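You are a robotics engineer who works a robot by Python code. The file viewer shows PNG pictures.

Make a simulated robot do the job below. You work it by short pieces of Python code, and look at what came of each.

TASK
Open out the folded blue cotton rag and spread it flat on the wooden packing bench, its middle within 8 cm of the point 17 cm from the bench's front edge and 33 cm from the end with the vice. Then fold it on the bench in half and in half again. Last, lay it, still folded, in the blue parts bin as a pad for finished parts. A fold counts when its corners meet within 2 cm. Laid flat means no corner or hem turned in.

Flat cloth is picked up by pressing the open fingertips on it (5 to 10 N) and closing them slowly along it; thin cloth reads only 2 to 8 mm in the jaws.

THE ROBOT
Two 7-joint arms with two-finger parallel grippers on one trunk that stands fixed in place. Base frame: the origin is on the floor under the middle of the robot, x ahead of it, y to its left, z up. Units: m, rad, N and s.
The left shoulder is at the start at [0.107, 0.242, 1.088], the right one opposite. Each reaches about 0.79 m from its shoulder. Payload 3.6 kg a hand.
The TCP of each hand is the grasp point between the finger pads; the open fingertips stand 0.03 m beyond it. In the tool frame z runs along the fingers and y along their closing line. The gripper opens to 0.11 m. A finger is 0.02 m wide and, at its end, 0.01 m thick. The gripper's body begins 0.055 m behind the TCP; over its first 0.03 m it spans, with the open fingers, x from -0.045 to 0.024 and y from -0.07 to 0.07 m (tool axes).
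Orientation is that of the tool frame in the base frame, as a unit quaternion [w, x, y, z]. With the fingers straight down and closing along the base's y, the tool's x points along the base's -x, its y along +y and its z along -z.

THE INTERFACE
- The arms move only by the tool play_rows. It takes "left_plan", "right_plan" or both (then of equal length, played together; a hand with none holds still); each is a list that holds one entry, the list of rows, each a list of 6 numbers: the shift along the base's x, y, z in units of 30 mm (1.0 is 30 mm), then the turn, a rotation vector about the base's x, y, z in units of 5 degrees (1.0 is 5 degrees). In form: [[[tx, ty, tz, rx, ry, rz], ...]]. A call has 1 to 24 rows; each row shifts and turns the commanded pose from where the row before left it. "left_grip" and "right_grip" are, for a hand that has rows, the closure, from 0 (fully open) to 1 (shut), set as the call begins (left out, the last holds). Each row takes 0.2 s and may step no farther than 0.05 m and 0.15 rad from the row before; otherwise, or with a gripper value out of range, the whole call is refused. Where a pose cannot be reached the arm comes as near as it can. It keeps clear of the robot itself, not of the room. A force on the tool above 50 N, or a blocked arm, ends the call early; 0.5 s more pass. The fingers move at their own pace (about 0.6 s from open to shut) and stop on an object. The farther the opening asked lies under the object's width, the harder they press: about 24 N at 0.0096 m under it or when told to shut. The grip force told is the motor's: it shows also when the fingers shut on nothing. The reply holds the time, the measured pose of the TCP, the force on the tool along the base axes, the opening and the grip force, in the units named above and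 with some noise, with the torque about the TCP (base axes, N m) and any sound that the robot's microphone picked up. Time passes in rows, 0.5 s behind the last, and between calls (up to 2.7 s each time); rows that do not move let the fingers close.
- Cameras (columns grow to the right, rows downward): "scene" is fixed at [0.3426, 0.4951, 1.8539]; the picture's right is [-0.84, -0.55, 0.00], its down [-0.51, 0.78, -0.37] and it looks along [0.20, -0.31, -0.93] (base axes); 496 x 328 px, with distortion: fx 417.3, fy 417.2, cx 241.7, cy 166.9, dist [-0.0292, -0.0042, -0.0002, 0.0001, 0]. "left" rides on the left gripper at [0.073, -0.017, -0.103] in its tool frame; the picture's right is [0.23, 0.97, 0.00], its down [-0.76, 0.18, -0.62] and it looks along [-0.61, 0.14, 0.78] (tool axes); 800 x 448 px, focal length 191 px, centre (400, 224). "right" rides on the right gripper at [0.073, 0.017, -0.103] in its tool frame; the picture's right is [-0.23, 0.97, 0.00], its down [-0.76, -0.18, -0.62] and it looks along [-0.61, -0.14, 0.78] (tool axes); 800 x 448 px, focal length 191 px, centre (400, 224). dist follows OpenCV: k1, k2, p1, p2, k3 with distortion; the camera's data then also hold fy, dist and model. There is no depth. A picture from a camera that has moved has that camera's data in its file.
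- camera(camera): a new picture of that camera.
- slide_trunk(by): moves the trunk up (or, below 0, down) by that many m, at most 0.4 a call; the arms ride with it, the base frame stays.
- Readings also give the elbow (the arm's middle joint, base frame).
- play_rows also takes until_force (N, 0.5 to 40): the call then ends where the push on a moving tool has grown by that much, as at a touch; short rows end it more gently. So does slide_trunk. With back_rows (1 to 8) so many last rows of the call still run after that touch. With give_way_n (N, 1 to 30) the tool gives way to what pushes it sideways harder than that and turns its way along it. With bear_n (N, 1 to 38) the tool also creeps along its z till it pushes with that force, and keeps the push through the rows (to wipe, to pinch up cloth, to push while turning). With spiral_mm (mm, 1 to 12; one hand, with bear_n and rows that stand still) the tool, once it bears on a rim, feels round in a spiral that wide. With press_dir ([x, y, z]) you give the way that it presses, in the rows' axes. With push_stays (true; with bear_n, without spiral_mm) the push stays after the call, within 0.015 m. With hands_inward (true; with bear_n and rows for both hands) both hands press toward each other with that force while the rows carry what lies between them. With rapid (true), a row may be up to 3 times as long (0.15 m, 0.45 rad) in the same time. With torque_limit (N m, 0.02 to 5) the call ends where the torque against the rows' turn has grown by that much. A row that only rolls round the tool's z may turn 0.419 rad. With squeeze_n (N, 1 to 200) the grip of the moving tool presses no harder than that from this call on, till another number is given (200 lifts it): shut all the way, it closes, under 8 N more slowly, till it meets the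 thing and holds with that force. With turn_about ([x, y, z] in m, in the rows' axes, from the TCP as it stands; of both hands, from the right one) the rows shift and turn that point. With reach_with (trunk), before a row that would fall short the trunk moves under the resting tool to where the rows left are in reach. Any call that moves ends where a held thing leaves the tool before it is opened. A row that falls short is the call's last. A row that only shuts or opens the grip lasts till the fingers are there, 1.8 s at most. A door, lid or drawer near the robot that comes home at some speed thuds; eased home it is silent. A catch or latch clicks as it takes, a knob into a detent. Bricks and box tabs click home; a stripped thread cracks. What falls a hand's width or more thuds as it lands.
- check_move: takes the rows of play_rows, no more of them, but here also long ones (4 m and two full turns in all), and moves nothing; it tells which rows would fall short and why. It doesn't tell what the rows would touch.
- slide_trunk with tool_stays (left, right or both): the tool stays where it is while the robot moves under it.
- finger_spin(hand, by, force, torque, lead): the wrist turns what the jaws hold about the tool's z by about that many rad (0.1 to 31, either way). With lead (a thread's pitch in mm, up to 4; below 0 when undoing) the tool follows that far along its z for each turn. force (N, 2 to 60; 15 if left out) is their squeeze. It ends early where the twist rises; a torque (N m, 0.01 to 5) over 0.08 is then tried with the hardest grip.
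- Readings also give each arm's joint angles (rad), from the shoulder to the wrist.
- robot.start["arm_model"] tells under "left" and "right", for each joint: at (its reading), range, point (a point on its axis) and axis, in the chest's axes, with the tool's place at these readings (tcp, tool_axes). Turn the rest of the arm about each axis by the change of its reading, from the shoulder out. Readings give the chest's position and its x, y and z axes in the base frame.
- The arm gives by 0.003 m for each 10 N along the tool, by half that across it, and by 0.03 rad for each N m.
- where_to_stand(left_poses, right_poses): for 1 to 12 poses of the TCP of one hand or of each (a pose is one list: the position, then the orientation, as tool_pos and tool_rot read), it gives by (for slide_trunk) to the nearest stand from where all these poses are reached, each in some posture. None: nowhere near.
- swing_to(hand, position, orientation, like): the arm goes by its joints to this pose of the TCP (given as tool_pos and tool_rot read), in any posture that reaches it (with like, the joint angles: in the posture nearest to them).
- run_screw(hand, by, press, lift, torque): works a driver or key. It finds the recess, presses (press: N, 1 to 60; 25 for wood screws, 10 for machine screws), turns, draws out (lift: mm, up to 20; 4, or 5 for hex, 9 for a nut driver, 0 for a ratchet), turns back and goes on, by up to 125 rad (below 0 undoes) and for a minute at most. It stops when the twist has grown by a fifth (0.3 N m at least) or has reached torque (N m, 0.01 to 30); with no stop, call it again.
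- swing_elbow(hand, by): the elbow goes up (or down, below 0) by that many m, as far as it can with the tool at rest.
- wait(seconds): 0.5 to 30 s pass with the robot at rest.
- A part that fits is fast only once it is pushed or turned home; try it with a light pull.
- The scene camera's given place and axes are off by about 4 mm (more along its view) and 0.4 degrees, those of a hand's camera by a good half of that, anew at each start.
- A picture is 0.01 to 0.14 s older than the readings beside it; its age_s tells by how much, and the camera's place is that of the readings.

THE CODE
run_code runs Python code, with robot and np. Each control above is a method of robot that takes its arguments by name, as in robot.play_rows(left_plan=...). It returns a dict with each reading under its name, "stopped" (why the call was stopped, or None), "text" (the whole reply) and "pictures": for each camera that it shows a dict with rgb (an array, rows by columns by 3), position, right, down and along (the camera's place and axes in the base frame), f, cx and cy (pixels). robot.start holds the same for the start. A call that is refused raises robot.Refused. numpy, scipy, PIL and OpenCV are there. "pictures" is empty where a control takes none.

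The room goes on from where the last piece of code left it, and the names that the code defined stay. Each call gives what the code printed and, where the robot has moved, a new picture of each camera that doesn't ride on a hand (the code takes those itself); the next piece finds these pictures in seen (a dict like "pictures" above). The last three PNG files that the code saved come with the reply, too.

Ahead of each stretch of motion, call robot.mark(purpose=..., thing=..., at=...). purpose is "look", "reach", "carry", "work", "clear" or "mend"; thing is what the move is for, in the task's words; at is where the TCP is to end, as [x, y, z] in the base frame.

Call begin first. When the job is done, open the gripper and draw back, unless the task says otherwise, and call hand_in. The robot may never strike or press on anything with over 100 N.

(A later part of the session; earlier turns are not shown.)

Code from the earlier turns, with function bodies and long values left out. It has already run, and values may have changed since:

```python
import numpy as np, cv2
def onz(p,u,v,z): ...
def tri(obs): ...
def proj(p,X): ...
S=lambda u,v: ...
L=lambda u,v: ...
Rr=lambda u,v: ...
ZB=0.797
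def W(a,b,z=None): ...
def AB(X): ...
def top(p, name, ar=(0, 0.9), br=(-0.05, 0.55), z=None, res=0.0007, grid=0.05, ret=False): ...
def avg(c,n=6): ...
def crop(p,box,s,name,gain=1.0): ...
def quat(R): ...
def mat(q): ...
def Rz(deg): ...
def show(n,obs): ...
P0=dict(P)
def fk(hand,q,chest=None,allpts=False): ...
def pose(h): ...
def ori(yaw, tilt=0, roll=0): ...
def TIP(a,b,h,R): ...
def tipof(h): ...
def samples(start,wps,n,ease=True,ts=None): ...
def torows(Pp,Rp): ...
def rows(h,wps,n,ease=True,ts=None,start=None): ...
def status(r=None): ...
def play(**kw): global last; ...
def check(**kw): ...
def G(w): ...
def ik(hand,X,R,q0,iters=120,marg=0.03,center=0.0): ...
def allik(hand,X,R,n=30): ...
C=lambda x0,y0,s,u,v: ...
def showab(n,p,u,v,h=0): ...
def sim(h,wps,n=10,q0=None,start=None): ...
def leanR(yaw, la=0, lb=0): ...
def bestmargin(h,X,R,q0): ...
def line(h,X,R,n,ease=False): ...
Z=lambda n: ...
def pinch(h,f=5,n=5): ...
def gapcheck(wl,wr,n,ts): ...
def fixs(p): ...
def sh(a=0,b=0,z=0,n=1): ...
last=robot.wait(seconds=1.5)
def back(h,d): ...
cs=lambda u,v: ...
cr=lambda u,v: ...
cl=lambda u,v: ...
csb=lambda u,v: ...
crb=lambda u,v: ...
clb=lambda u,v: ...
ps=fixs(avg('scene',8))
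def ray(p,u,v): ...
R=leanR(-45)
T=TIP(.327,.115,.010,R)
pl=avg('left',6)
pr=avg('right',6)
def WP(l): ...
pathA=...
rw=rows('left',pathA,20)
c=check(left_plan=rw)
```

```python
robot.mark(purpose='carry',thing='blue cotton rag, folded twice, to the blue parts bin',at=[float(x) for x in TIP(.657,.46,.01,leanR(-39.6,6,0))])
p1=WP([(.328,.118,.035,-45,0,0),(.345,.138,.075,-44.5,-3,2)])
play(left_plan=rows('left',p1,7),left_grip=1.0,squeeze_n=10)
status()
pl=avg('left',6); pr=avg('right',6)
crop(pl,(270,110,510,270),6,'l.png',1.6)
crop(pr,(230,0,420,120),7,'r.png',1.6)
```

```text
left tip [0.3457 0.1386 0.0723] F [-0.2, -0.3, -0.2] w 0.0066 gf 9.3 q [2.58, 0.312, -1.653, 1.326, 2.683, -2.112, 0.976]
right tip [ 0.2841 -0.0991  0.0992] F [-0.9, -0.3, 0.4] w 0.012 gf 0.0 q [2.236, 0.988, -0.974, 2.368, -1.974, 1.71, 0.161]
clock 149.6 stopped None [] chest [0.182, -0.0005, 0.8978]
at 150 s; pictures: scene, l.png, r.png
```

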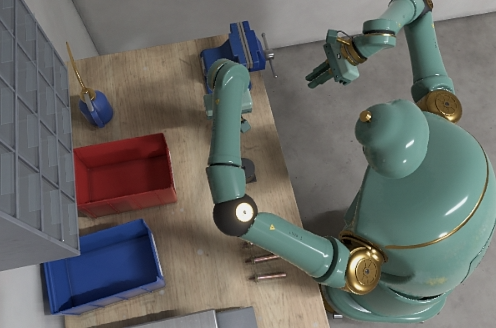

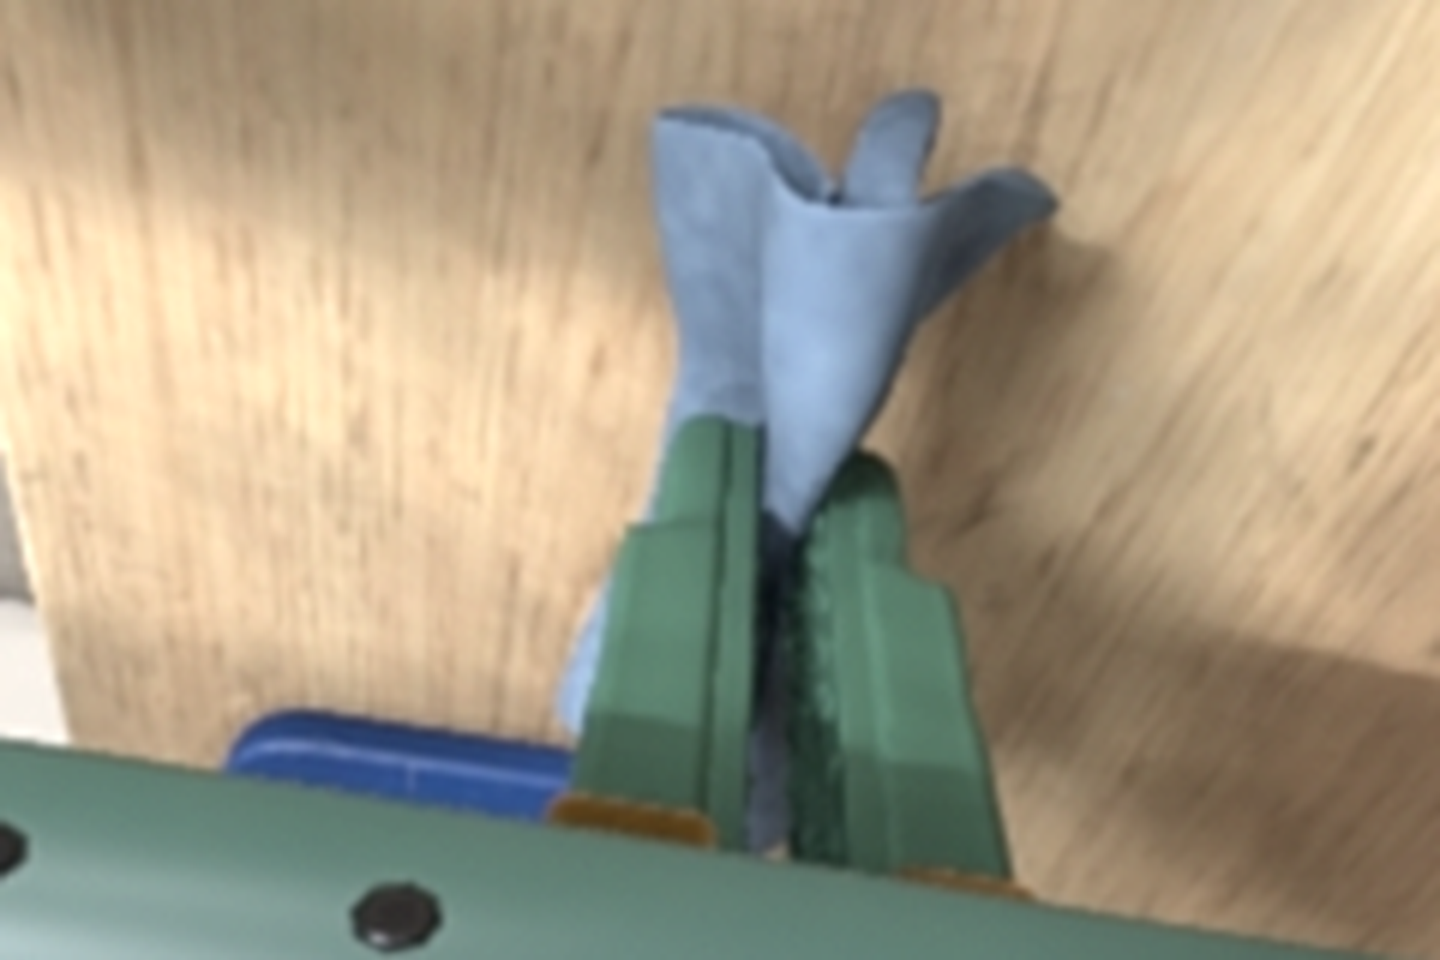

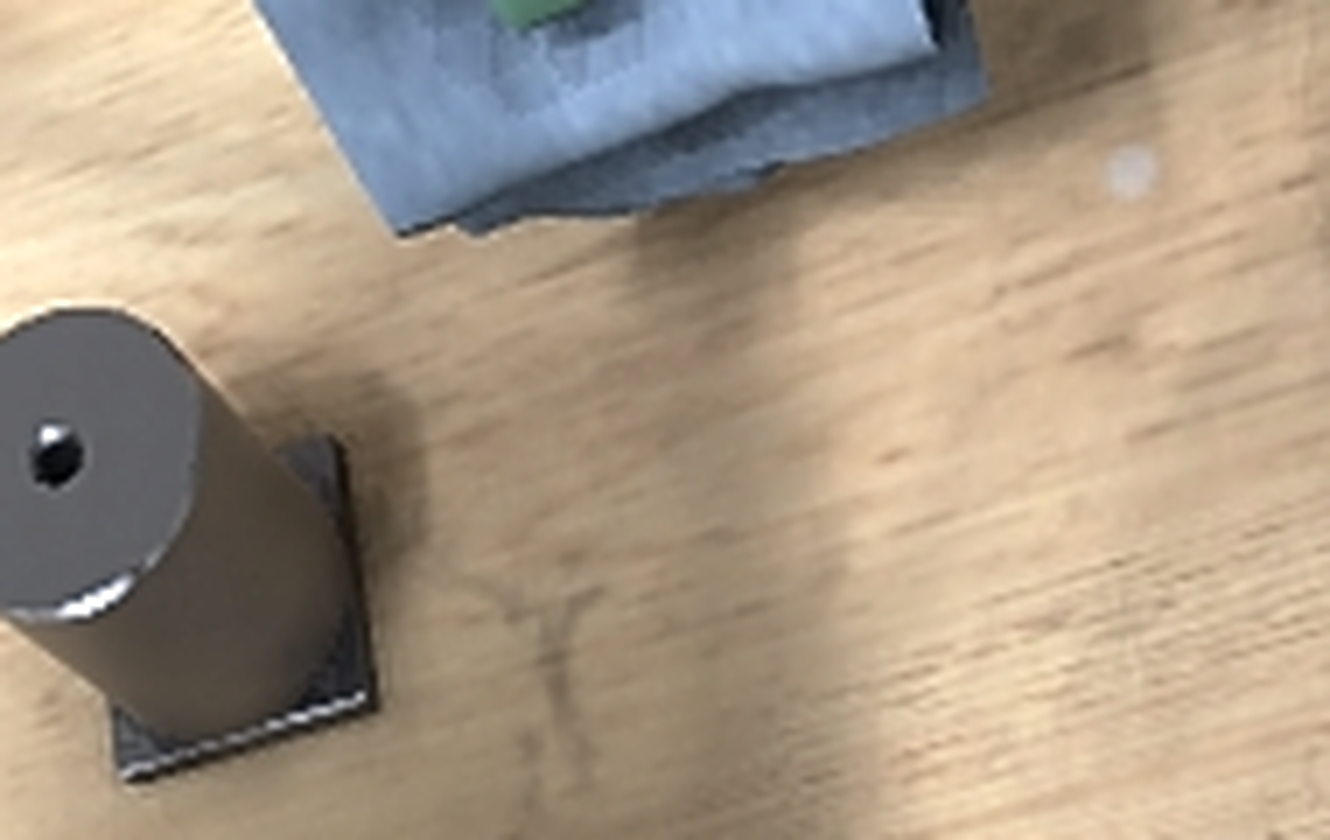

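```python
pathB=WP([(.40,.178,.10,-44,-9,6),(.51,.228,.125,-42,-12,10),(.61,.30,.162,-40,-10,16),(.648,.385,.180,-39.6,-2,20)])
rw=rows('left',pathB,17)
print(np.abs(np.array(rw)).max(0))
c=check(left_plan=rw); print(c['text'][:500])
if 'short' not in c['text']:
    play(left_plan=rw)
    status(); print('elbow',AB(np.array(last['left_elbow'])),last['left_elbow'][2]-ZB)
    plA=avg('left',6)
    crop(plA,(200,0,700,330),3,'l.png',1.7)
    psA=fixs(avg('scene',6)); crop(psA,(20,170,260,328),6,'s.png',1.5)
```

```text
[0.4363 1.0125 0.3285 0.4153 0.457  0.1362]
check: every row is in reach
every row is in reach
left tip [0.6483 0.3838 0.1792] F [-0.4, -0.5, -0.4] w 0.0062 gf 9.3 q [2.869, 1.042, -1.676, 1.417, 2.676, -2.676, 0.717]
right tip [ 0.2842 -0.0991  0.0992] F [0.4, 0.7, -0.3] w 0.012 gf 0.1 q [2.239, 0.988, -0.972, 2.367, -1.972, 1.714, 0.161]
clock 153.8 stopped None [] chest [0.1824, -0.0004, 0.8967]
elbow [0.86330667 0.20781868] 0.21489999999999998
at 154 s; pictures: scene, l.png, s.png
```

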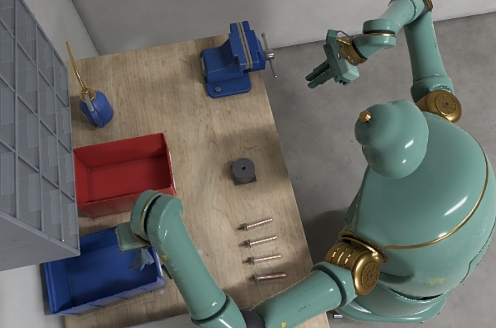

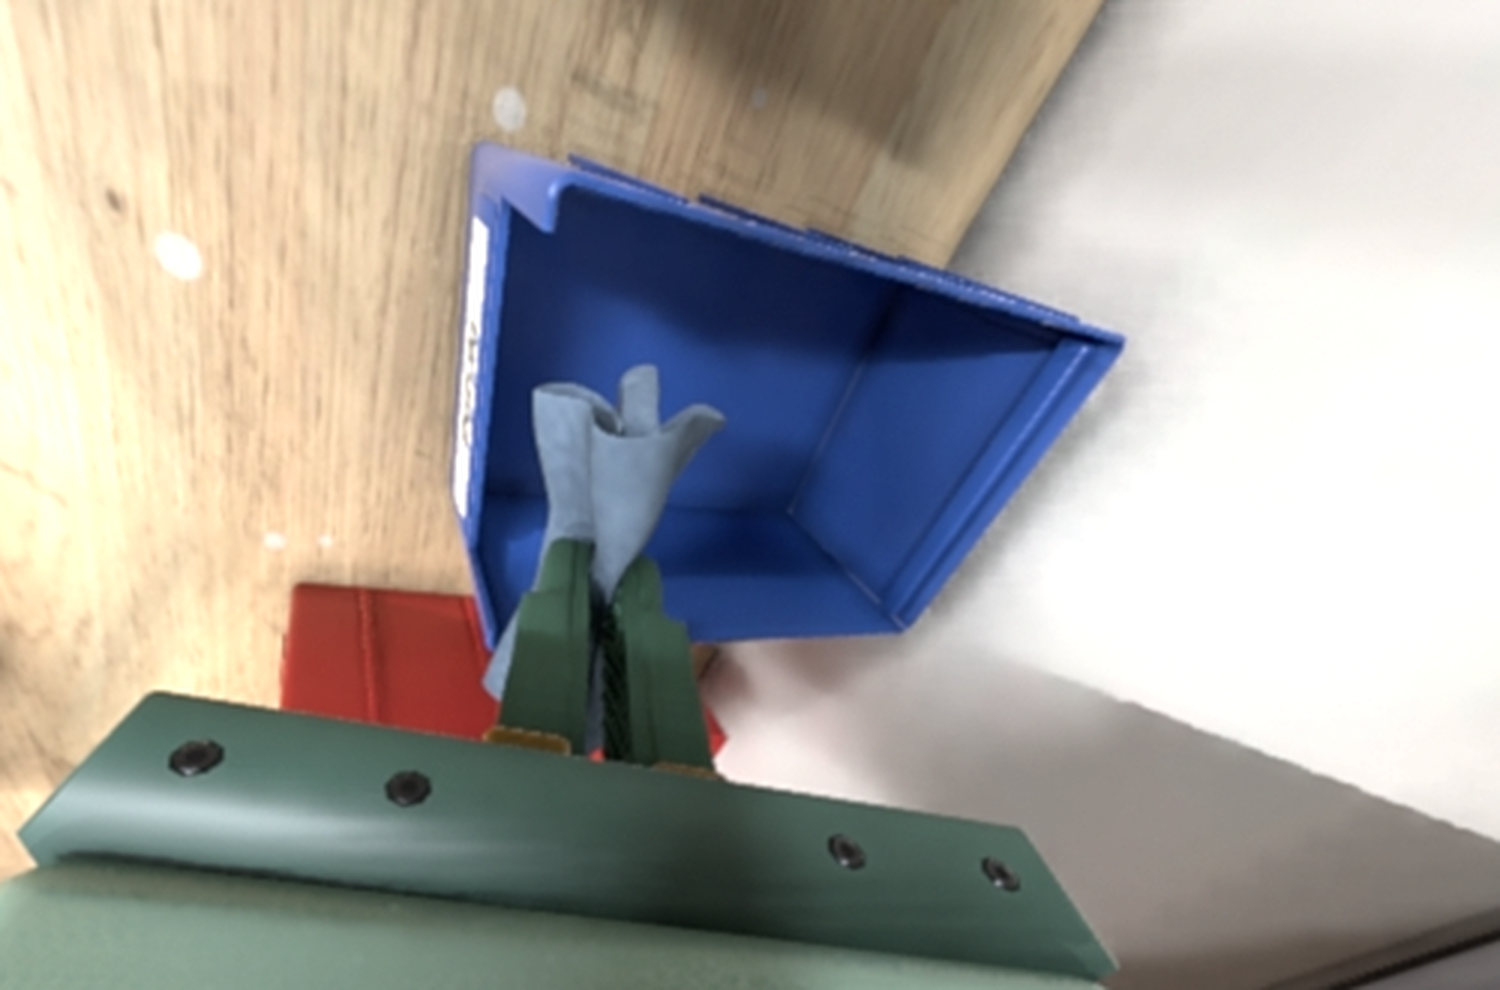

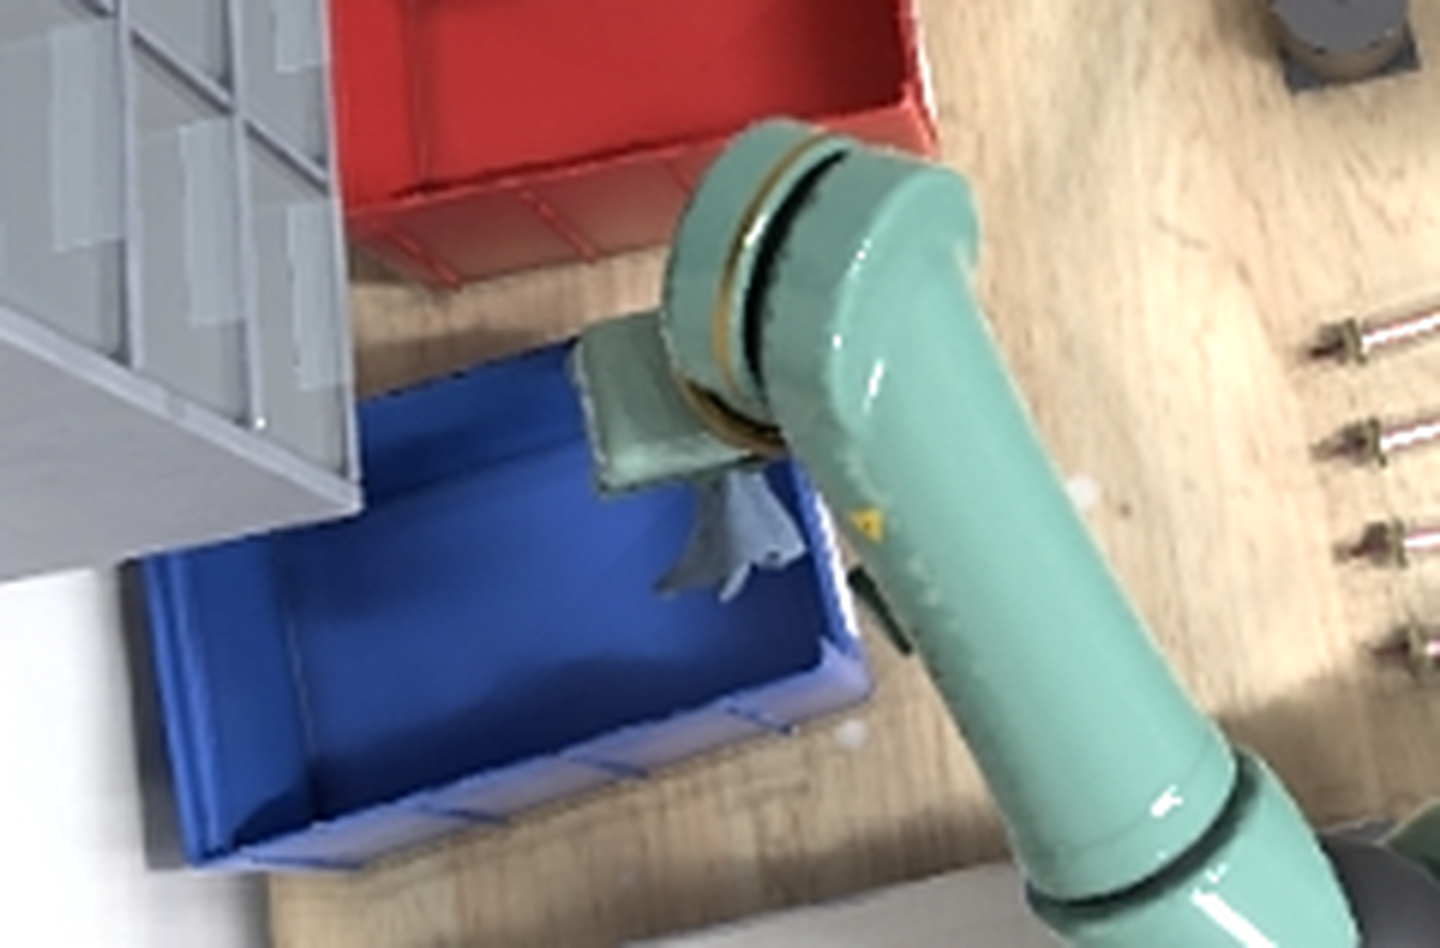

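```python
L=lambda u,v:(plA,)+tuple(C(200,0,3,u,v))
S=lambda u,v:(psA,)+tuple(C(20,170,6,u,v))
Rr=lambda u,v:(P0['right'],)+tuple(C(640,70,7,u,v))
show('post inner top',[L(553,232),S(822,635)])
show('back +a top',[L(1125,340),S(195,870)])
show('bottom front +a',[L(478,142),S(872,688),Rr(730,100)])
show('back -a top',[L(905,631),Rr(925,1090)])
show('front -a top',[L(492,648),Rr(598,778)])
show('near foot',[L(535,388),S(805,552)])
show('bottom tail',[L(652,366),S(722,598)])
show('top tail',[L(724,420),S(655,587)])
for h in (.125,.13):
  for nm,uv in [('rim+a f in',(575,195)),('rim+a f out',(572,183)),('rim+a b in',(1090,347)),('rim+a b out',(1125,340)),('rim-a b',(905,628)),('rim-a m',(700,640)),('rim-a f',(495,648))]:
    showab(nm+str(h),*L(*uv),h)
for nm,uv in [('floor -a b',(790,512)),('floor -a f',(490,495)),('floor +a b',(893,290))]:
    showab(nm,*L(*uv),.006)
crop(plA,(340,30,600,130),6,'l.png',1.7)
```

```text
post inner top [0.548 0.498 0.941] ab [0.713 0.361] h 0.144 [0.0002, 0.0002]
back +a top [0.686 0.681 0.926] ab [0.745 0.589] h 0.129 [0.0002, 0.0002]
bottom front +a [0.548 0.506 0.802] ab [0.719 0.367] h 0.005 [0.0018, 0.0036, 0.0033]
back -a top [0.799 0.591 0.924] ab [0.601 0.605] h 0.127 [0.0009, 0.0009]
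front -a top [0.656 0.416 0.925] ab [0.578 0.379] h 0.128 [0.0001, 0.0001]
near foot [0.566 0.478 0.959] ab [0.686 0.36 ] h 0.162 [0.0003, 0.0003]
bottom tail [0.585 0.507 0.943] ab [0.693 0.394] h 0.146 [0.0003, 0.0003]
top tail [0.604 0.517 0.954] ab [0.687 0.414] h 0.157 [0.001, 0.001]
rim+a f in0.125 [0.7194 0.3702]
rim+a f out0.125 [0.7213 0.3689]
rim+a b in0.125 [0.7388 0.5791]
rim+a b out0.125 [0.7453 0.5948]
rim-a b0.125 [0.6012 0.6079]
rim-a m0.125 [0.5852 0.4775]
rim-a f0.125 [0.5757 0.3816]
rim+a f in0.13 [0.7195 0.3686]
rim+a f out0.13 [0.7213 0.3673]
rim+a b in0.13 [0.7383 0.5713]
rim+a b out0.13 [0.7447 0.5866]
rim-a b0.13 [0.6048 0.5993]
rim-a m0.13 [0.5893 0.4727]
rim-a f0.13 [0.5801 0.3797]
floor -a b [0.6041 0.6051]
floor -a f [0.582  0.4013]
floor +a b [0.7328 0.5873]
at 154 s; pictures: l.png
```

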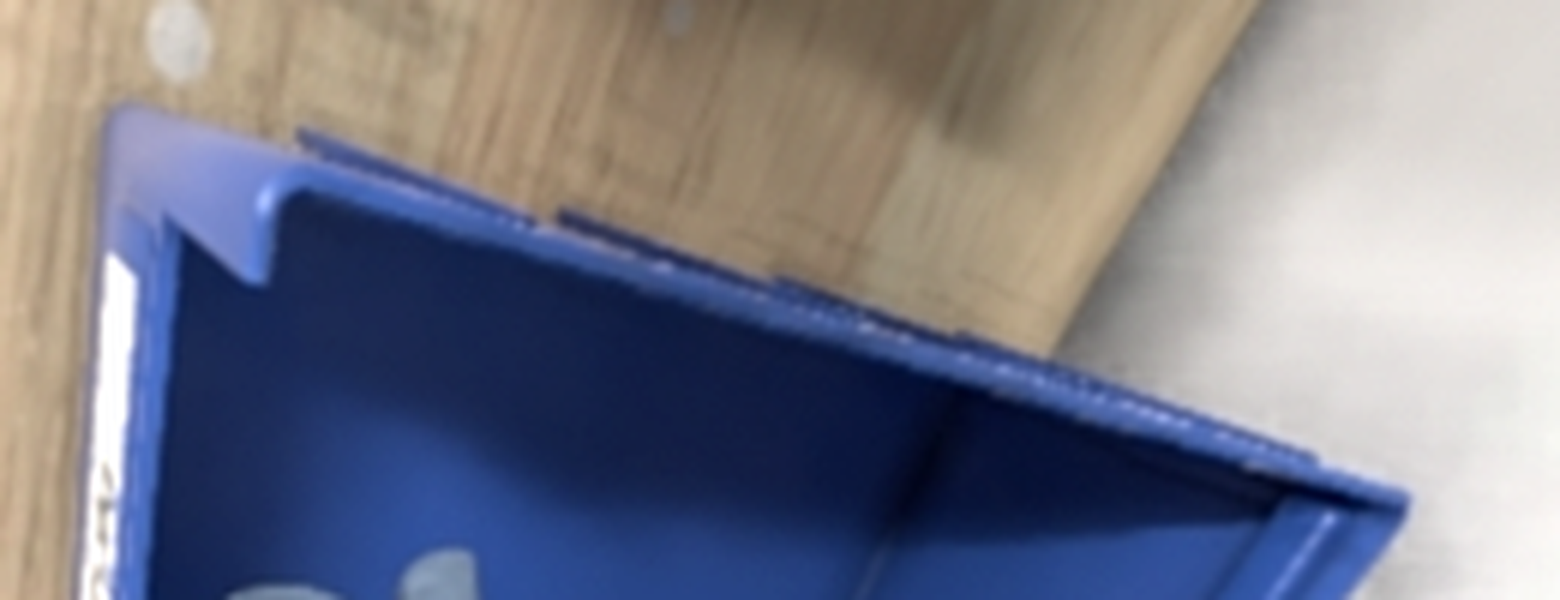

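```python
YB=-39.3
ac=lambda b:.664+.1*(b-.46)
pathC=WP([(.653,.43,.155,YB,0,24),(ac(.478),.478,.09,YB,4,26),(ac(.487),.487,.050,YB,7,19)])
rw=rows('left',pathC,12)
print(np.abs(np.array(rw)).max(0))
c=check(left_plan=rw); print(c['text'][:500])
sim('left',pathC+WP([(ac(.47),.470,.037,YB,7,11),(ac(.455),.455,.026,YB,7,4),(ac(.452),.452,.010,YB,7,0)]),10)
R=pathC[-1][1]; M=R.as_matrix() if hasattr(R,'as_matrix') else R
print('tool axes in a,b,h',np.round(np.array([[M[:,i]@np.array([-1,1,0])/2**.5,M[:,i]@np.array([1,1,0])/2**.5,M[2,i]] for i in range(3)]),3))
R=leanR(YB,7,0); M=R.as_matrix() if hasattr(R,'as_matrix') else R
print('final',np.round(np.array([[M[:,i]@np.array([-1,1,0])/2**.5,M[:,i]@np.array([1,1,0])/2**.5,M[2,i]] for i in range(3)]),3))
```

```text
[0.2739 0.3781 0.5667 0.2565 0.4305 0.0564]
check: every row is in reach
every row is in reach
[0.65  0.388] 0.201 [ 2.81  1.05 -1.62  1.4   2.59 -2.66  0.66] err 0.0 elbow [0.86 0.21] 0.21
[0.652 0.407] 0.191 [ 2.72  1.05 -1.54  1.37  2.47 -2.62  0.59] err 0.0 elbow [0.86 0.22] 0.2
[0.655 0.426] 0.174 [ 2.62  1.06 -1.47  1.36  2.34 -2.57  0.5 ] err 0.0 elbow [0.85 0.22] 0.18
[0.66  0.447] 0.149 [ 2.52  1.08 -1.4   1.34  2.2  -2.49  0.4 ] err 0.0 elbow [0.85 0.23] 0.16
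[0.664 0.463] 0.121 [ 2.42  1.1  -1.37  1.34  2.07 -2.4   0.31] err 0.0 elbow [0.85 0.23] 0.15
[0.663 0.474] 0.093 [ 2.37  1.07 -1.37  1.26  2.06 -2.37  0.26] err 0.0 elbow [0.84 0.23] 0.14
[0.663 0.475] 0.074 [ 2.35  1.04 -1.4   1.16  2.14 -2.41  0.25] err 0.0 elbow [0.83 0.24] 0.14
[0.661 0.46 ] 0.063 [ 2.37  1.01 -1.46  1.11  2.33 -2.51  0.33] err 0.0 elbow [0.83 0.24] 0.14
[0.66  0.453] 0.052 [ 2.38  0.99 -1.51  1.04  2.46 -2.57  0.36] err 0.0 elbow [0.82 0.24] 0.15
[0.66  0.452] 0.04 [ 2.36  0.98 -1.51  0.99  2.5  -2.57  0.34] err 0.0 elbow [0.81 0.24] 0.14
tool axes in a,b,h [[ 0.99  -0.114  0.087]
 [ 0.079  0.939  0.335]
 [ 0.12   0.325 -0.938]]
final [[ 0.988 -0.099  0.121]
 [ 0.099  0.995  0.012]
 [ 0.122  0.    -0.993]]
at 154 s; pictures: scene
```

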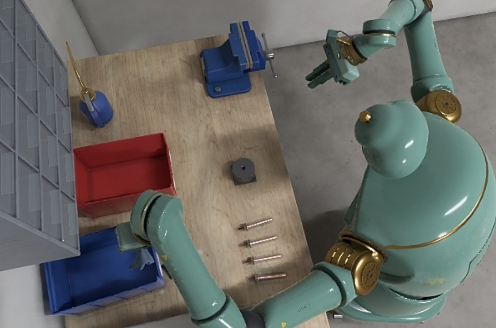

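```python
l0_=P0['left']
show('platform front corner',[(l0_,1040/2,240/2),(ps,646/3,930/3)])
show('base front corner',[(l0_,985/2,102/2),(ps,757/3,922/3)])
for h in (.08,.1,.12): showab('platform back',l0_,1083/2,453/2,h)
print(last['text'][-900:])
q=np.array(last['left_joint angles'])
R=leanR(YB,7,0); X=TIP(ac(.452),.452,.010,R)
for d in (0,.1,.2,.3,.4):
    qq=np.array([2.36,.98,-1.51,.99,2.5,-2.57,.34]); qq[2]-=d*1.5; qq[0]+=d*.6
    r=ik('left',X,R,qq); qs=r[0] if isinstance(r,tuple) else r
    pts=fk('left',qs,allpts=True)
    E=pts[2][3]
    print(np.round(qs,2),np.round(AB(E),3),round(E[2]-ZB,3))
```

```text
platform front corner [0.408 0.487 0.891] ab [0.804 0.254] h 0.094 [0.001, 0.001]
base front corner [0.342 0.434 0.823] ab [0.813 0.171] h 0.026 [0.0006, 0.0006]
platform back [0.8082 0.5027]
platform back [0.8006 0.4788]
platform back [0.7929 0.4549]
clock: 153.8
left_tool_pos: [0.6014, 0.4617, 1.0043]
left_tool_rot: [0.09, 0.334, 0.926, 0.151]
left_ft_force: [-0.4, -0.5, -0.4]
left_torque: [-0.01, 0.0, -0.01]
left_width: 0.0062
left_finger_force: 9.3
left_joint angles: [2.869, 1.042, -1.676, 1.417, 2.676, -2.676, 0.717]
left_elbow: [0.333, 0.4959, 1.0119]
right_tool_pos: [0.5111, -0.1447, 0.9185]
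right_tool_rot: [-0.135, 0.862, 0.357, 0.333]
right_ft_force: [0.4, 0.7, -0.3]
right_torque: [0.0, 0.02, 0.01]
right_width: 0.012
right_finger_force: 0.1
right_joint angles: [2.239, 0.988, -0.972, 2.367, -1.972, 1.714, 0.161]
right_elbow: [0.3865, -0.489, 0.9317]
left joints allow a turn about the tool's z of: [3.84, -2.269]
trunk travel left (down, up): [-0.01, 0.753]
chest position: [0.1824, -0.0004, 0.8967]
chest axes: [[0.8635, 0.0, -0.5043], [0.0, 1.0, 0.0], [0.5043, 0.0, 0.8635]]
[ 2.36  0.98 -1.51  0.99  2.5  -2.57  0.34] [0.814 0.24 ] 0.143
[ 2.4   0.98 -1.6   0.99  2.5  -2.51  0.3 ] [0.815 0.239] 0.149
[ 2.45  0.98 -1.7   0.99  2.5  -2.45  0.25] [0.816 0.237] 0.155
[ 2.5   0.97 -1.79  1.    2.51 -2.4   0.21] [0.817 0.235] 0.162
[ 2.55  0.96 -1.88  0.99  2.53 -2.34  0.17] [0.817 0.234] 0.169
at 154 s; pictures: none, as the robot has not moved
```

```python
pathC=WP([(.653,.428,.158,YB,0,23),(ac(.462),.462,.118,YB,3,24)])
rw=rows('left',pathC,7)
c=check(left_plan=rw); print(c['text'][:300])
def elb(): print('elbow',np.round(AB(np.array(last['left_elbow'])),3),round(last['left_elbow'][2]-ZB,3))
if 'short' not in c['text']:
    play(left_plan=rw); status(); elb()
    last=robot.swing_elbow(hand='left',by=0.05); status(); elb()
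    plB=avg('left',6)
    crop(plB,(200,0,700,330),3,'l.png',1.7)
    psB=fixs(avg('scene',6)); crop(psB,(20,170,260,328),6,'s.png',1.5)
    sim('left',WP([(ac(.482),.482,.08,YB,6,24),(ac(.487),.487,.050,YB,7,19),(ac(.47),.470,.037,YB,7,11),(ac(.455),.455,.026,YB,7,4),(ac(.452),.452,.010,YB,7,0)]),8)
```

```text
check: every row is in reach
every row is in reach
left tip [0.6631 0.463  0.1179] F [0.3, 0.0, 0.8] w 0.0061 gf 8.5 q [2.532, 1.07, -1.436, 1.311, 2.206, -2.484, 0.382]
right tip [ 0.2841 -0.0991  0.0991] F [0.1, 0.0, -0.2] w 0.012 gf 0.1 q [2.239, 0.988, -0.972, 2.367, -1.972, 1.714, 0.161]
clock 156.0 stopped None [] chest [0.1825, -0.0004, 0.8967]
elbow [0.851 0.228] 0.163
left tip [0.6632 0.461  0.1184] F [-0.3, -0.4, 0.8] w 0.0061 gf 8.8 q [2.939, 1.033, -2.066, 1.309, 2.243, -2.119, 0.18]
right tip [ 0.285  -0.0991  0.1   ] F [-0.2, 0.1, 0.0] w 0.012 gf 0.0 q [2.241, 0.984, -0.965, 2.367, -1.972, 1.719, 0.159]
clock 157.7 stopped None [] chest [0.1815, 0.0007, 0.896]
elbow [0.865 0.209] 0.212
[0.662 0.456] 0.135 [ 2.91  1.04 -2.07  1.3   2.21 -2.09  0.16] err 0.0 elbow [0.86 0.21] 0.21
[0.663 0.465] 0.119 [ 2.87  1.03 -2.07  1.29  2.17 -2.06  0.13] err 0.0 elbow [0.86 0.21] 0.21
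[0.663 0.472] 0.1 [ 2.82  1.03 -2.07  1.26  2.15 -2.03  0.11] err 0.0 elbow [0.86 0.22] 0.2
[0.663 0.477] 0.08 [ 2.77  1.01 -2.08  1.2   2.19 -2.02  0.07] err 0.0 elbow [0.85 0.22] 0.19
[0.662 0.468] 0.069 [ 2.75  0.98 -2.09  1.14  2.32 -2.08  0.07] err 0.0 elbow [0.84 0.22] 0.19
[0.66  0.456] 0.06 [ 2.73  0.96 -2.11  1.09  2.46 -2.15  0.09] err 0.0 elbow [0.83 0.22] 0.19
[0.66  0.452] 0.05 [ 2.7   0.94 -2.13  1.03  2.55 -2.19  0.08] err 0.0 elbow [0.82 0.23] 0.19
[0.66  0.452] 0.04 [ 2.67  0.93 -2.13  0.99  2.58 -2.2   0.07] err 0.0 elbow [0.82 0.23] 0.19
at 158 s; pictures: scene, l.png, s.png
```

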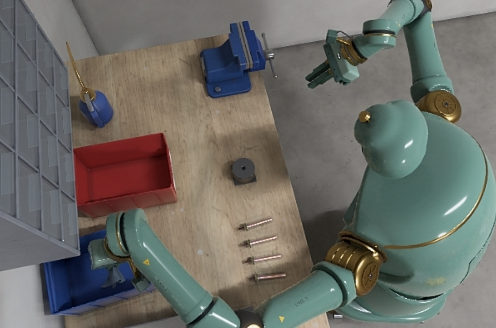

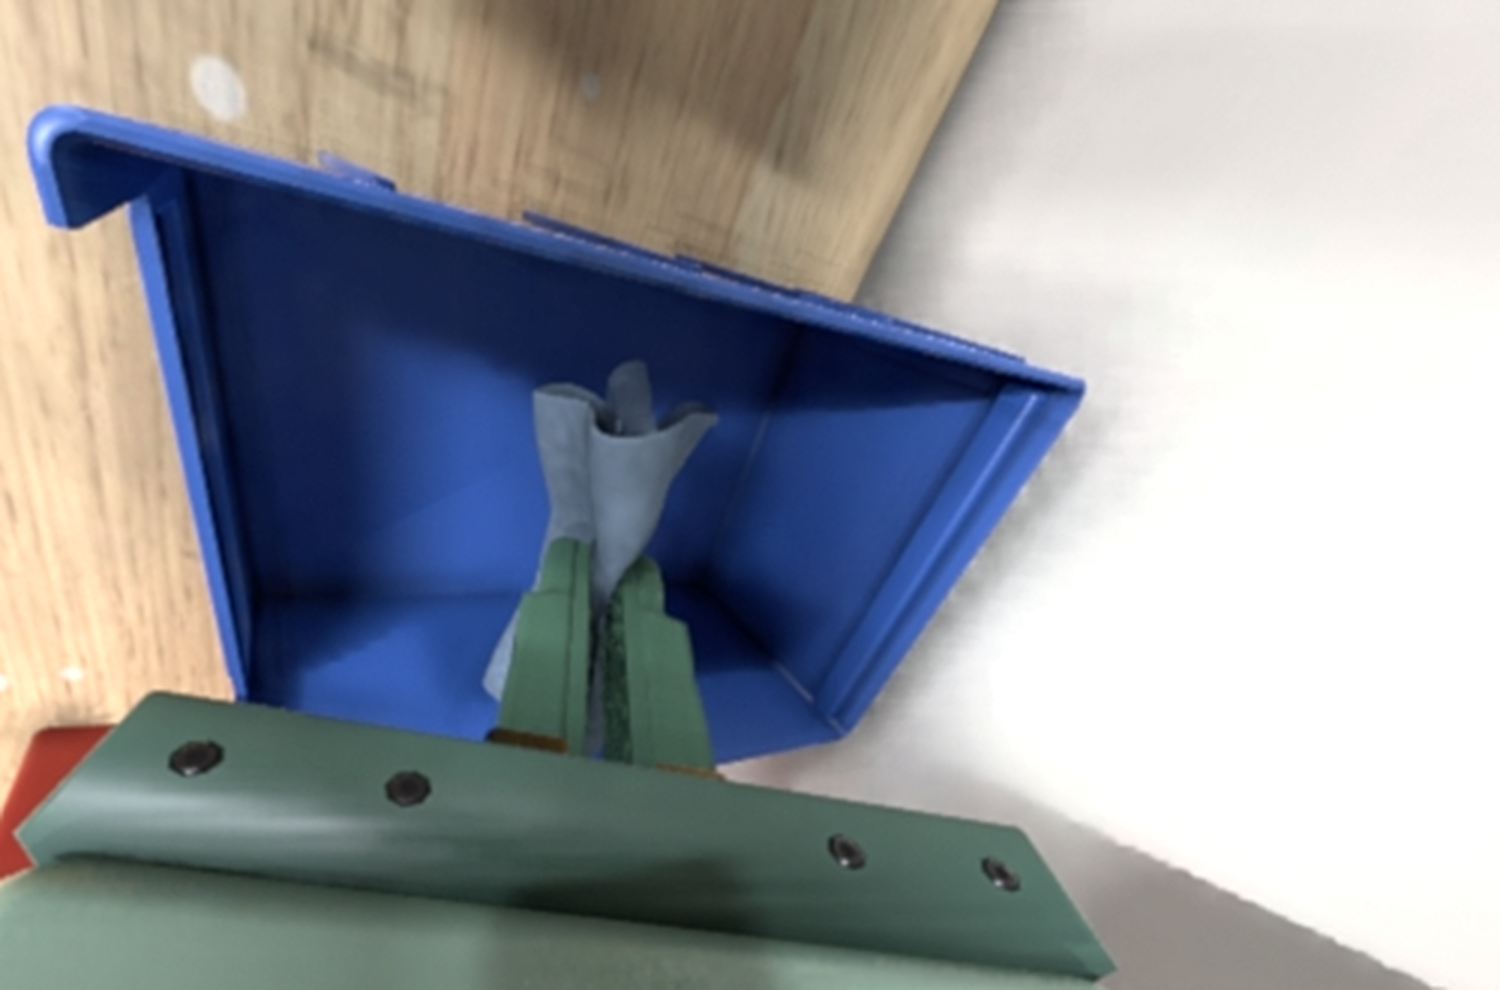

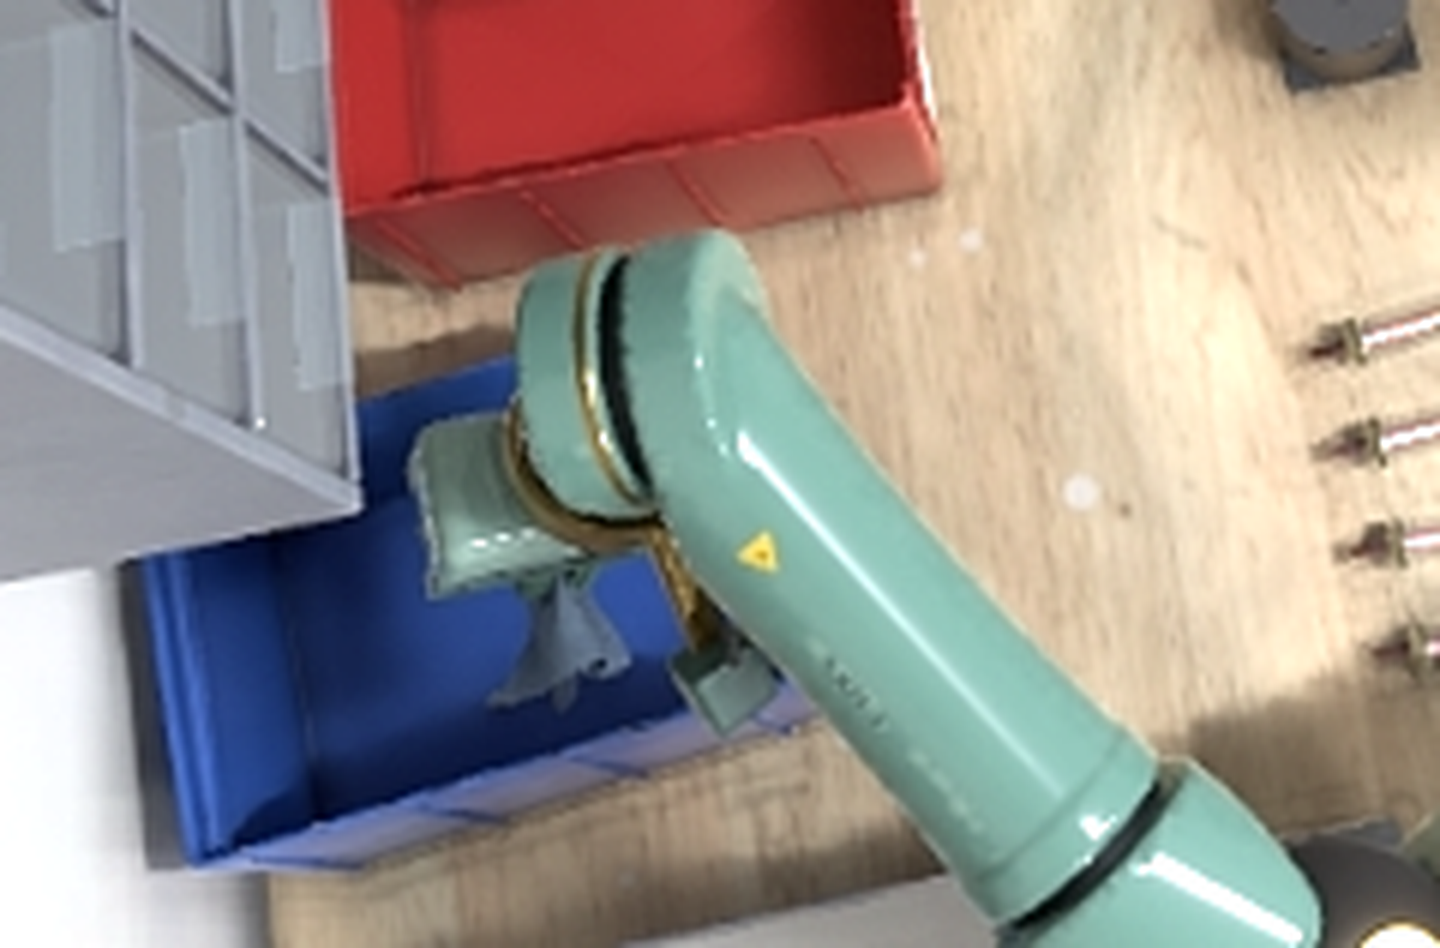

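```python
LB=lambda u,v:(plB,)+tuple(C(200,0,3,u,v))
show('post inner top',[L(547,231),LB(50,224)])
show('back +a top',[L(1125,340),LB(1085,382)])
show('back -a top',[L(905,631),LB(845,737)])
show('floor back -a',[L(790,512),LB(706,582)])
pathD=WP([(ac(.481),.481,.082,YB,6,23),(ac(.487),.487,.052,YB,7,19)])
rw=rows('left',pathD,7)
c=check(left_plan=rw); print(c['text'][:300])
if 'short' not in c['text']:
    play(left_plan=rw); status(); elb()
    plC=avg('left',6)
    crop(plC,(230,60,570,280),4.5,'l.png',2.4)
    psC=fixs(avg('scene',6)); crop(psC,(20,170,260,328),6,'s.png',1.5)
```

```text
post inner top [0.552 0.499 0.923] ab [0.711 0.365] h 0.126 [0.0, 0.0]
back +a top [0.682 0.677 0.929] ab [0.745 0.583] h 0.132 [0.0002, 0.0002]
back -a top [0.798 0.591 0.926] ab [0.602 0.604] h 0.129 [0.0006, 0.0006]
floor back -a [0.813 0.6   0.788] ab [0.598 0.621] h -0.009 [0.0009, 0.0009]
check: every row is in reach
every row is in reach
left tip [0.6677 0.4876 0.0502] F [-0.6, 0.6, 0.2] w 0.0062 gf 9.0 q [2.676, 1.035, -1.892, 1.199, 2.164, -2.135, 0.124]
right tip [ 0.2845 -0.0988  0.0994] F [0.9, -0.4, -0.6] w 0.012 gf 0.0 q [2.258, 0.984, -0.969, 2.363, -1.963, 1.723, 0.159]
clock 159.8 stopped None [] chest [0.1842, 0.0002, 0.8917]
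elbow [0.844 0.228] 0.176
Traceback (most recent call last):
  File "code84", line 12, in <module>
    crop(plC,(230,60,570,280),4.5,'l.png',2.4)
    ~~~~^^^^^^^^^^^^^^^^^^^^^^^^^^^^^^^^^^^^^^
  File "code5", line 9, in crop
    im=Image.fromarray(np.clip(p['rgb'].astype(float)*gain,0,255).astype(np.uint8)).crop(box); im.resize((im.width*s,im.height*s),Image.LANCZOS).save(name)
                                                                                               ~~~~~~~~~^^^^^^^^^^^^^^^^^^^^^^^^^^^^^^^^^^^^^^^^
TypeError: 'float' object cannot be interpreted as an integer
at 160 s; pictures: scene
```

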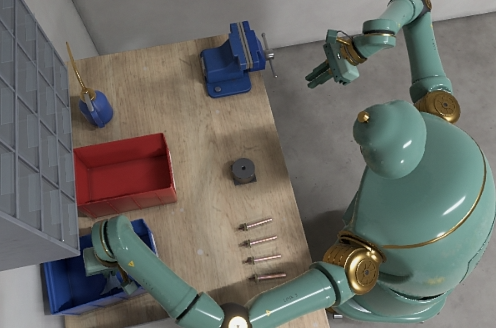

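```python
crop(plC,(230,60,570,280),4,'l.png',2.4)
psC=fixs(avg('scene',6)); crop(psC,(20,170,260,328),6,'s.png',1.5)
sim('left',WP([(ac(.47),.470,.037,YB,7,11),(ac(.455),.455,.026,YB,7,4),(ac(.452),.452,.010,YB,7,0)]),5)
```

```text
[0.663 0.473] 0.074 [ 2.67  1.03 -1.9   1.17  2.23 -2.17  0.13] err 0.0 elbow [0.84 0.23] 0.18
[0.661 0.465] 0.067 [ 2.66  1.01 -1.92  1.13  2.33 -2.22  0.15] err 0.0 elbow [0.84 0.23] 0.18
[0.66  0.455] 0.059 [ 2.65  0.99 -1.94  1.09  2.45 -2.28  0.17] err 0.0 elbow [0.83 0.23] 0.18
[0.66  0.452] 0.049 [ 2.63  0.97 -1.96  1.03  2.52 -2.31  0.16] err 0.0 elbow [0.82 0.23] 0.18
[0.66  0.452] 0.04 [ 2.61  0.96 -1.96  1.    2.55 -2.31  0.15] err 0.0 elbow [0.82 0.23] 0.17
at 160 s; pictures: l.png, s.png
```

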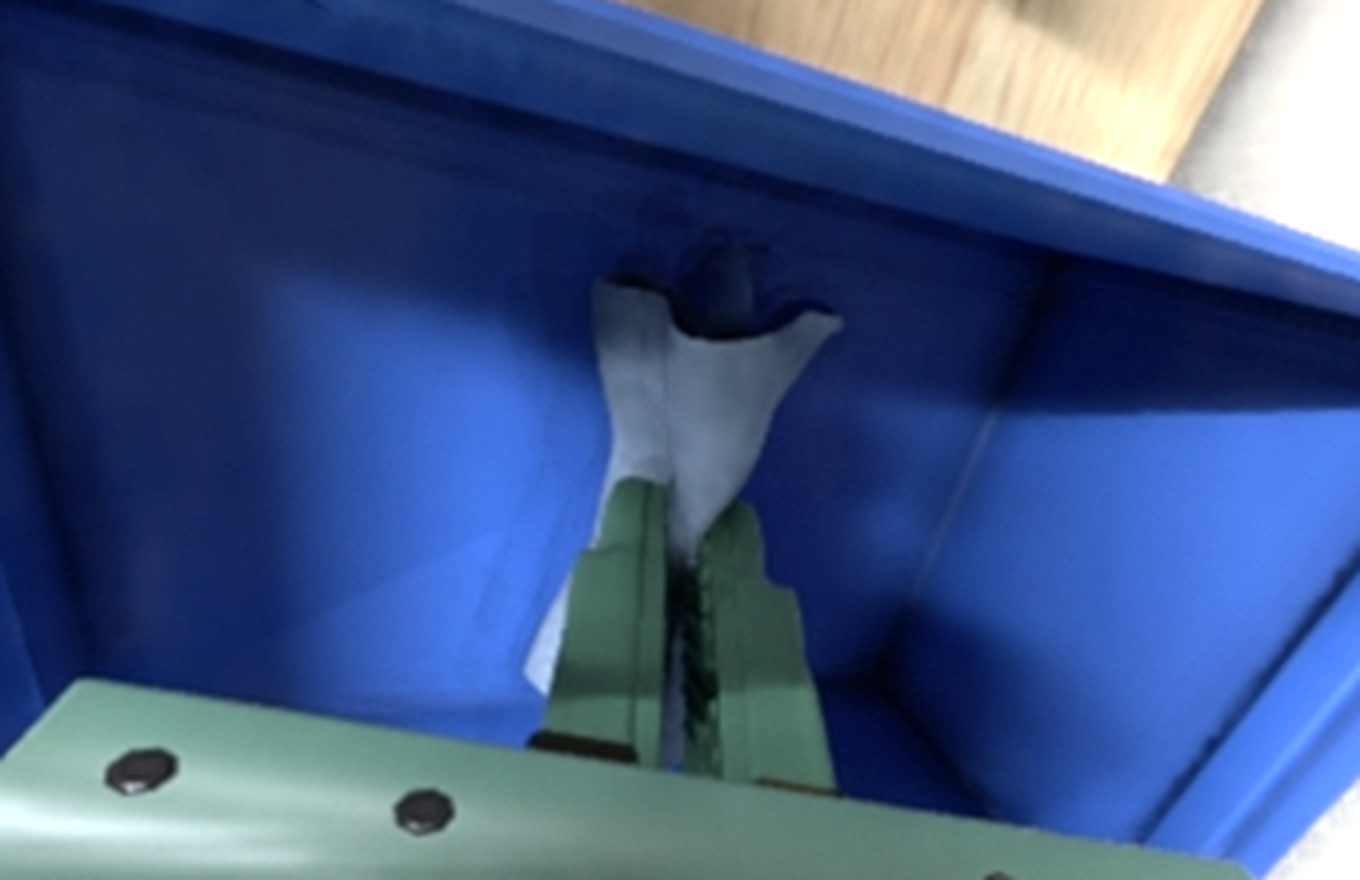

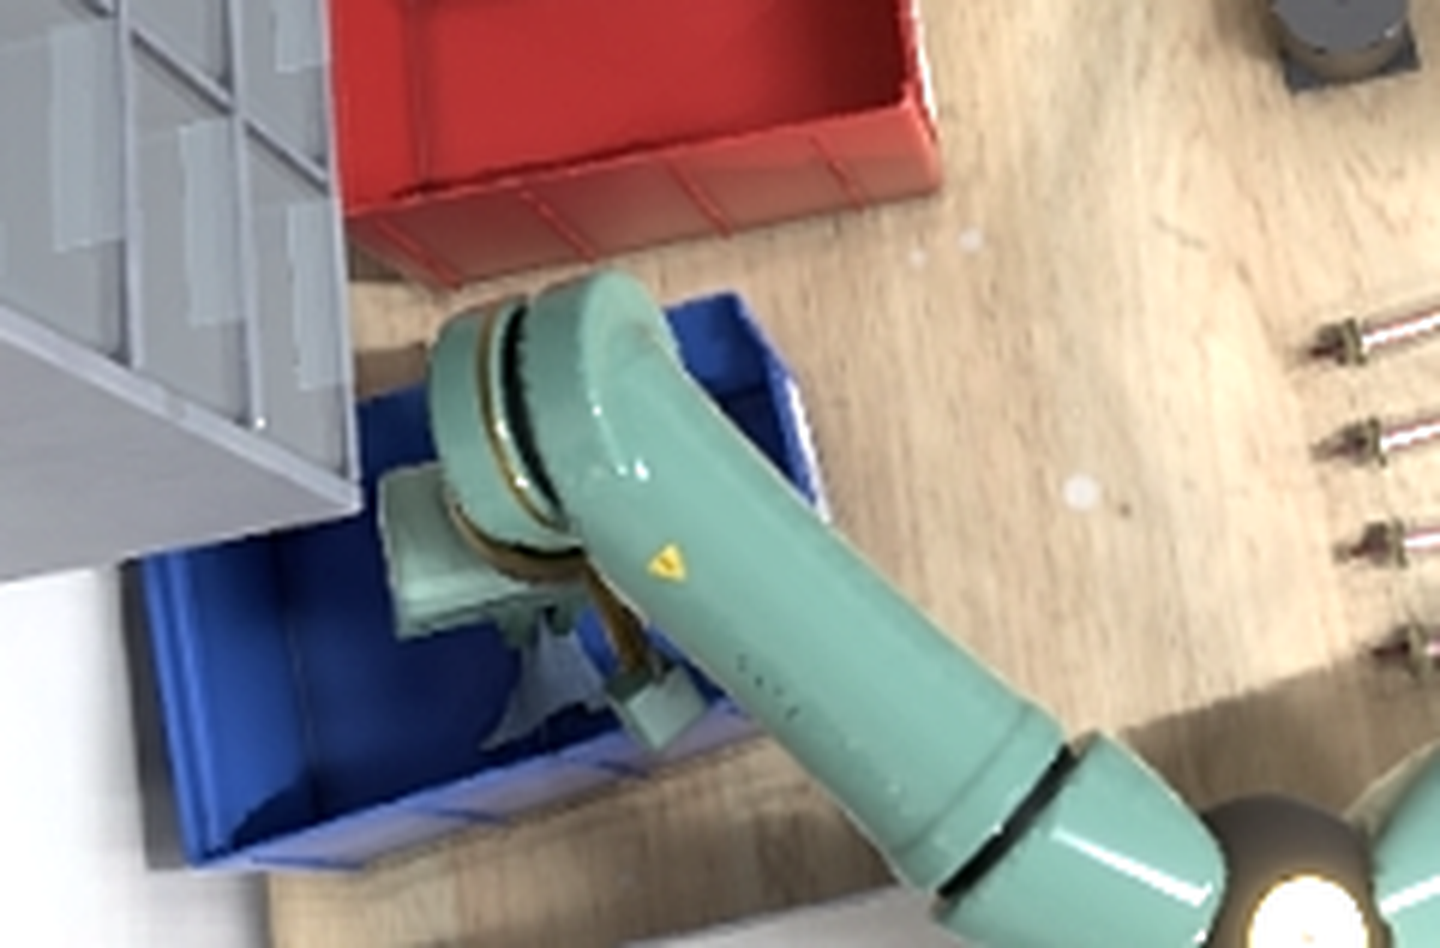

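```python
pathE=WP([(ac(.474),.474,.038,YB,7,14),(ac(.459),.459,.030,YB,7,8),(ac(.449),.449,.0235,YB,7,2)])
rw=rows('left',pathE,9)
c=check(left_plan=rw); print(c['text'][:300])
if 'short' not in c['text']:
    play(left_plan=rw,until_force=5); status(); elb()
    plD=avg('left',8)
    crop(plD,(270,100,520,270),6,'l.png',2.8)
    psD=fixs(avg('scene',6)); crop(psD,(50,220,170,320),11,'s.png',1.9)
```

```text
check: every row is in reach
every row is in reach
left tip [0.6626 0.4493 0.0244] F [-0.4, -0.8, 0.1] w 0.0062 gf 9.3 q [2.644, 0.963, -1.962, 1.038, 2.552, -2.335, 0.19]
right tip [ 0.2845 -0.0988  0.099 ] F [0.8, -0.1, 0.1] w 0.012 gf 0.0 q [2.258, 0.984, -0.969, 2.363, -1.963, 1.723, 0.161]
clock 162.3 stopped None [] chest [0.1844, 0.0003, 0.8916]
elbow [0.821 0.231] 0.176
at 163 s; pictures: scene, l.png, s.png
```

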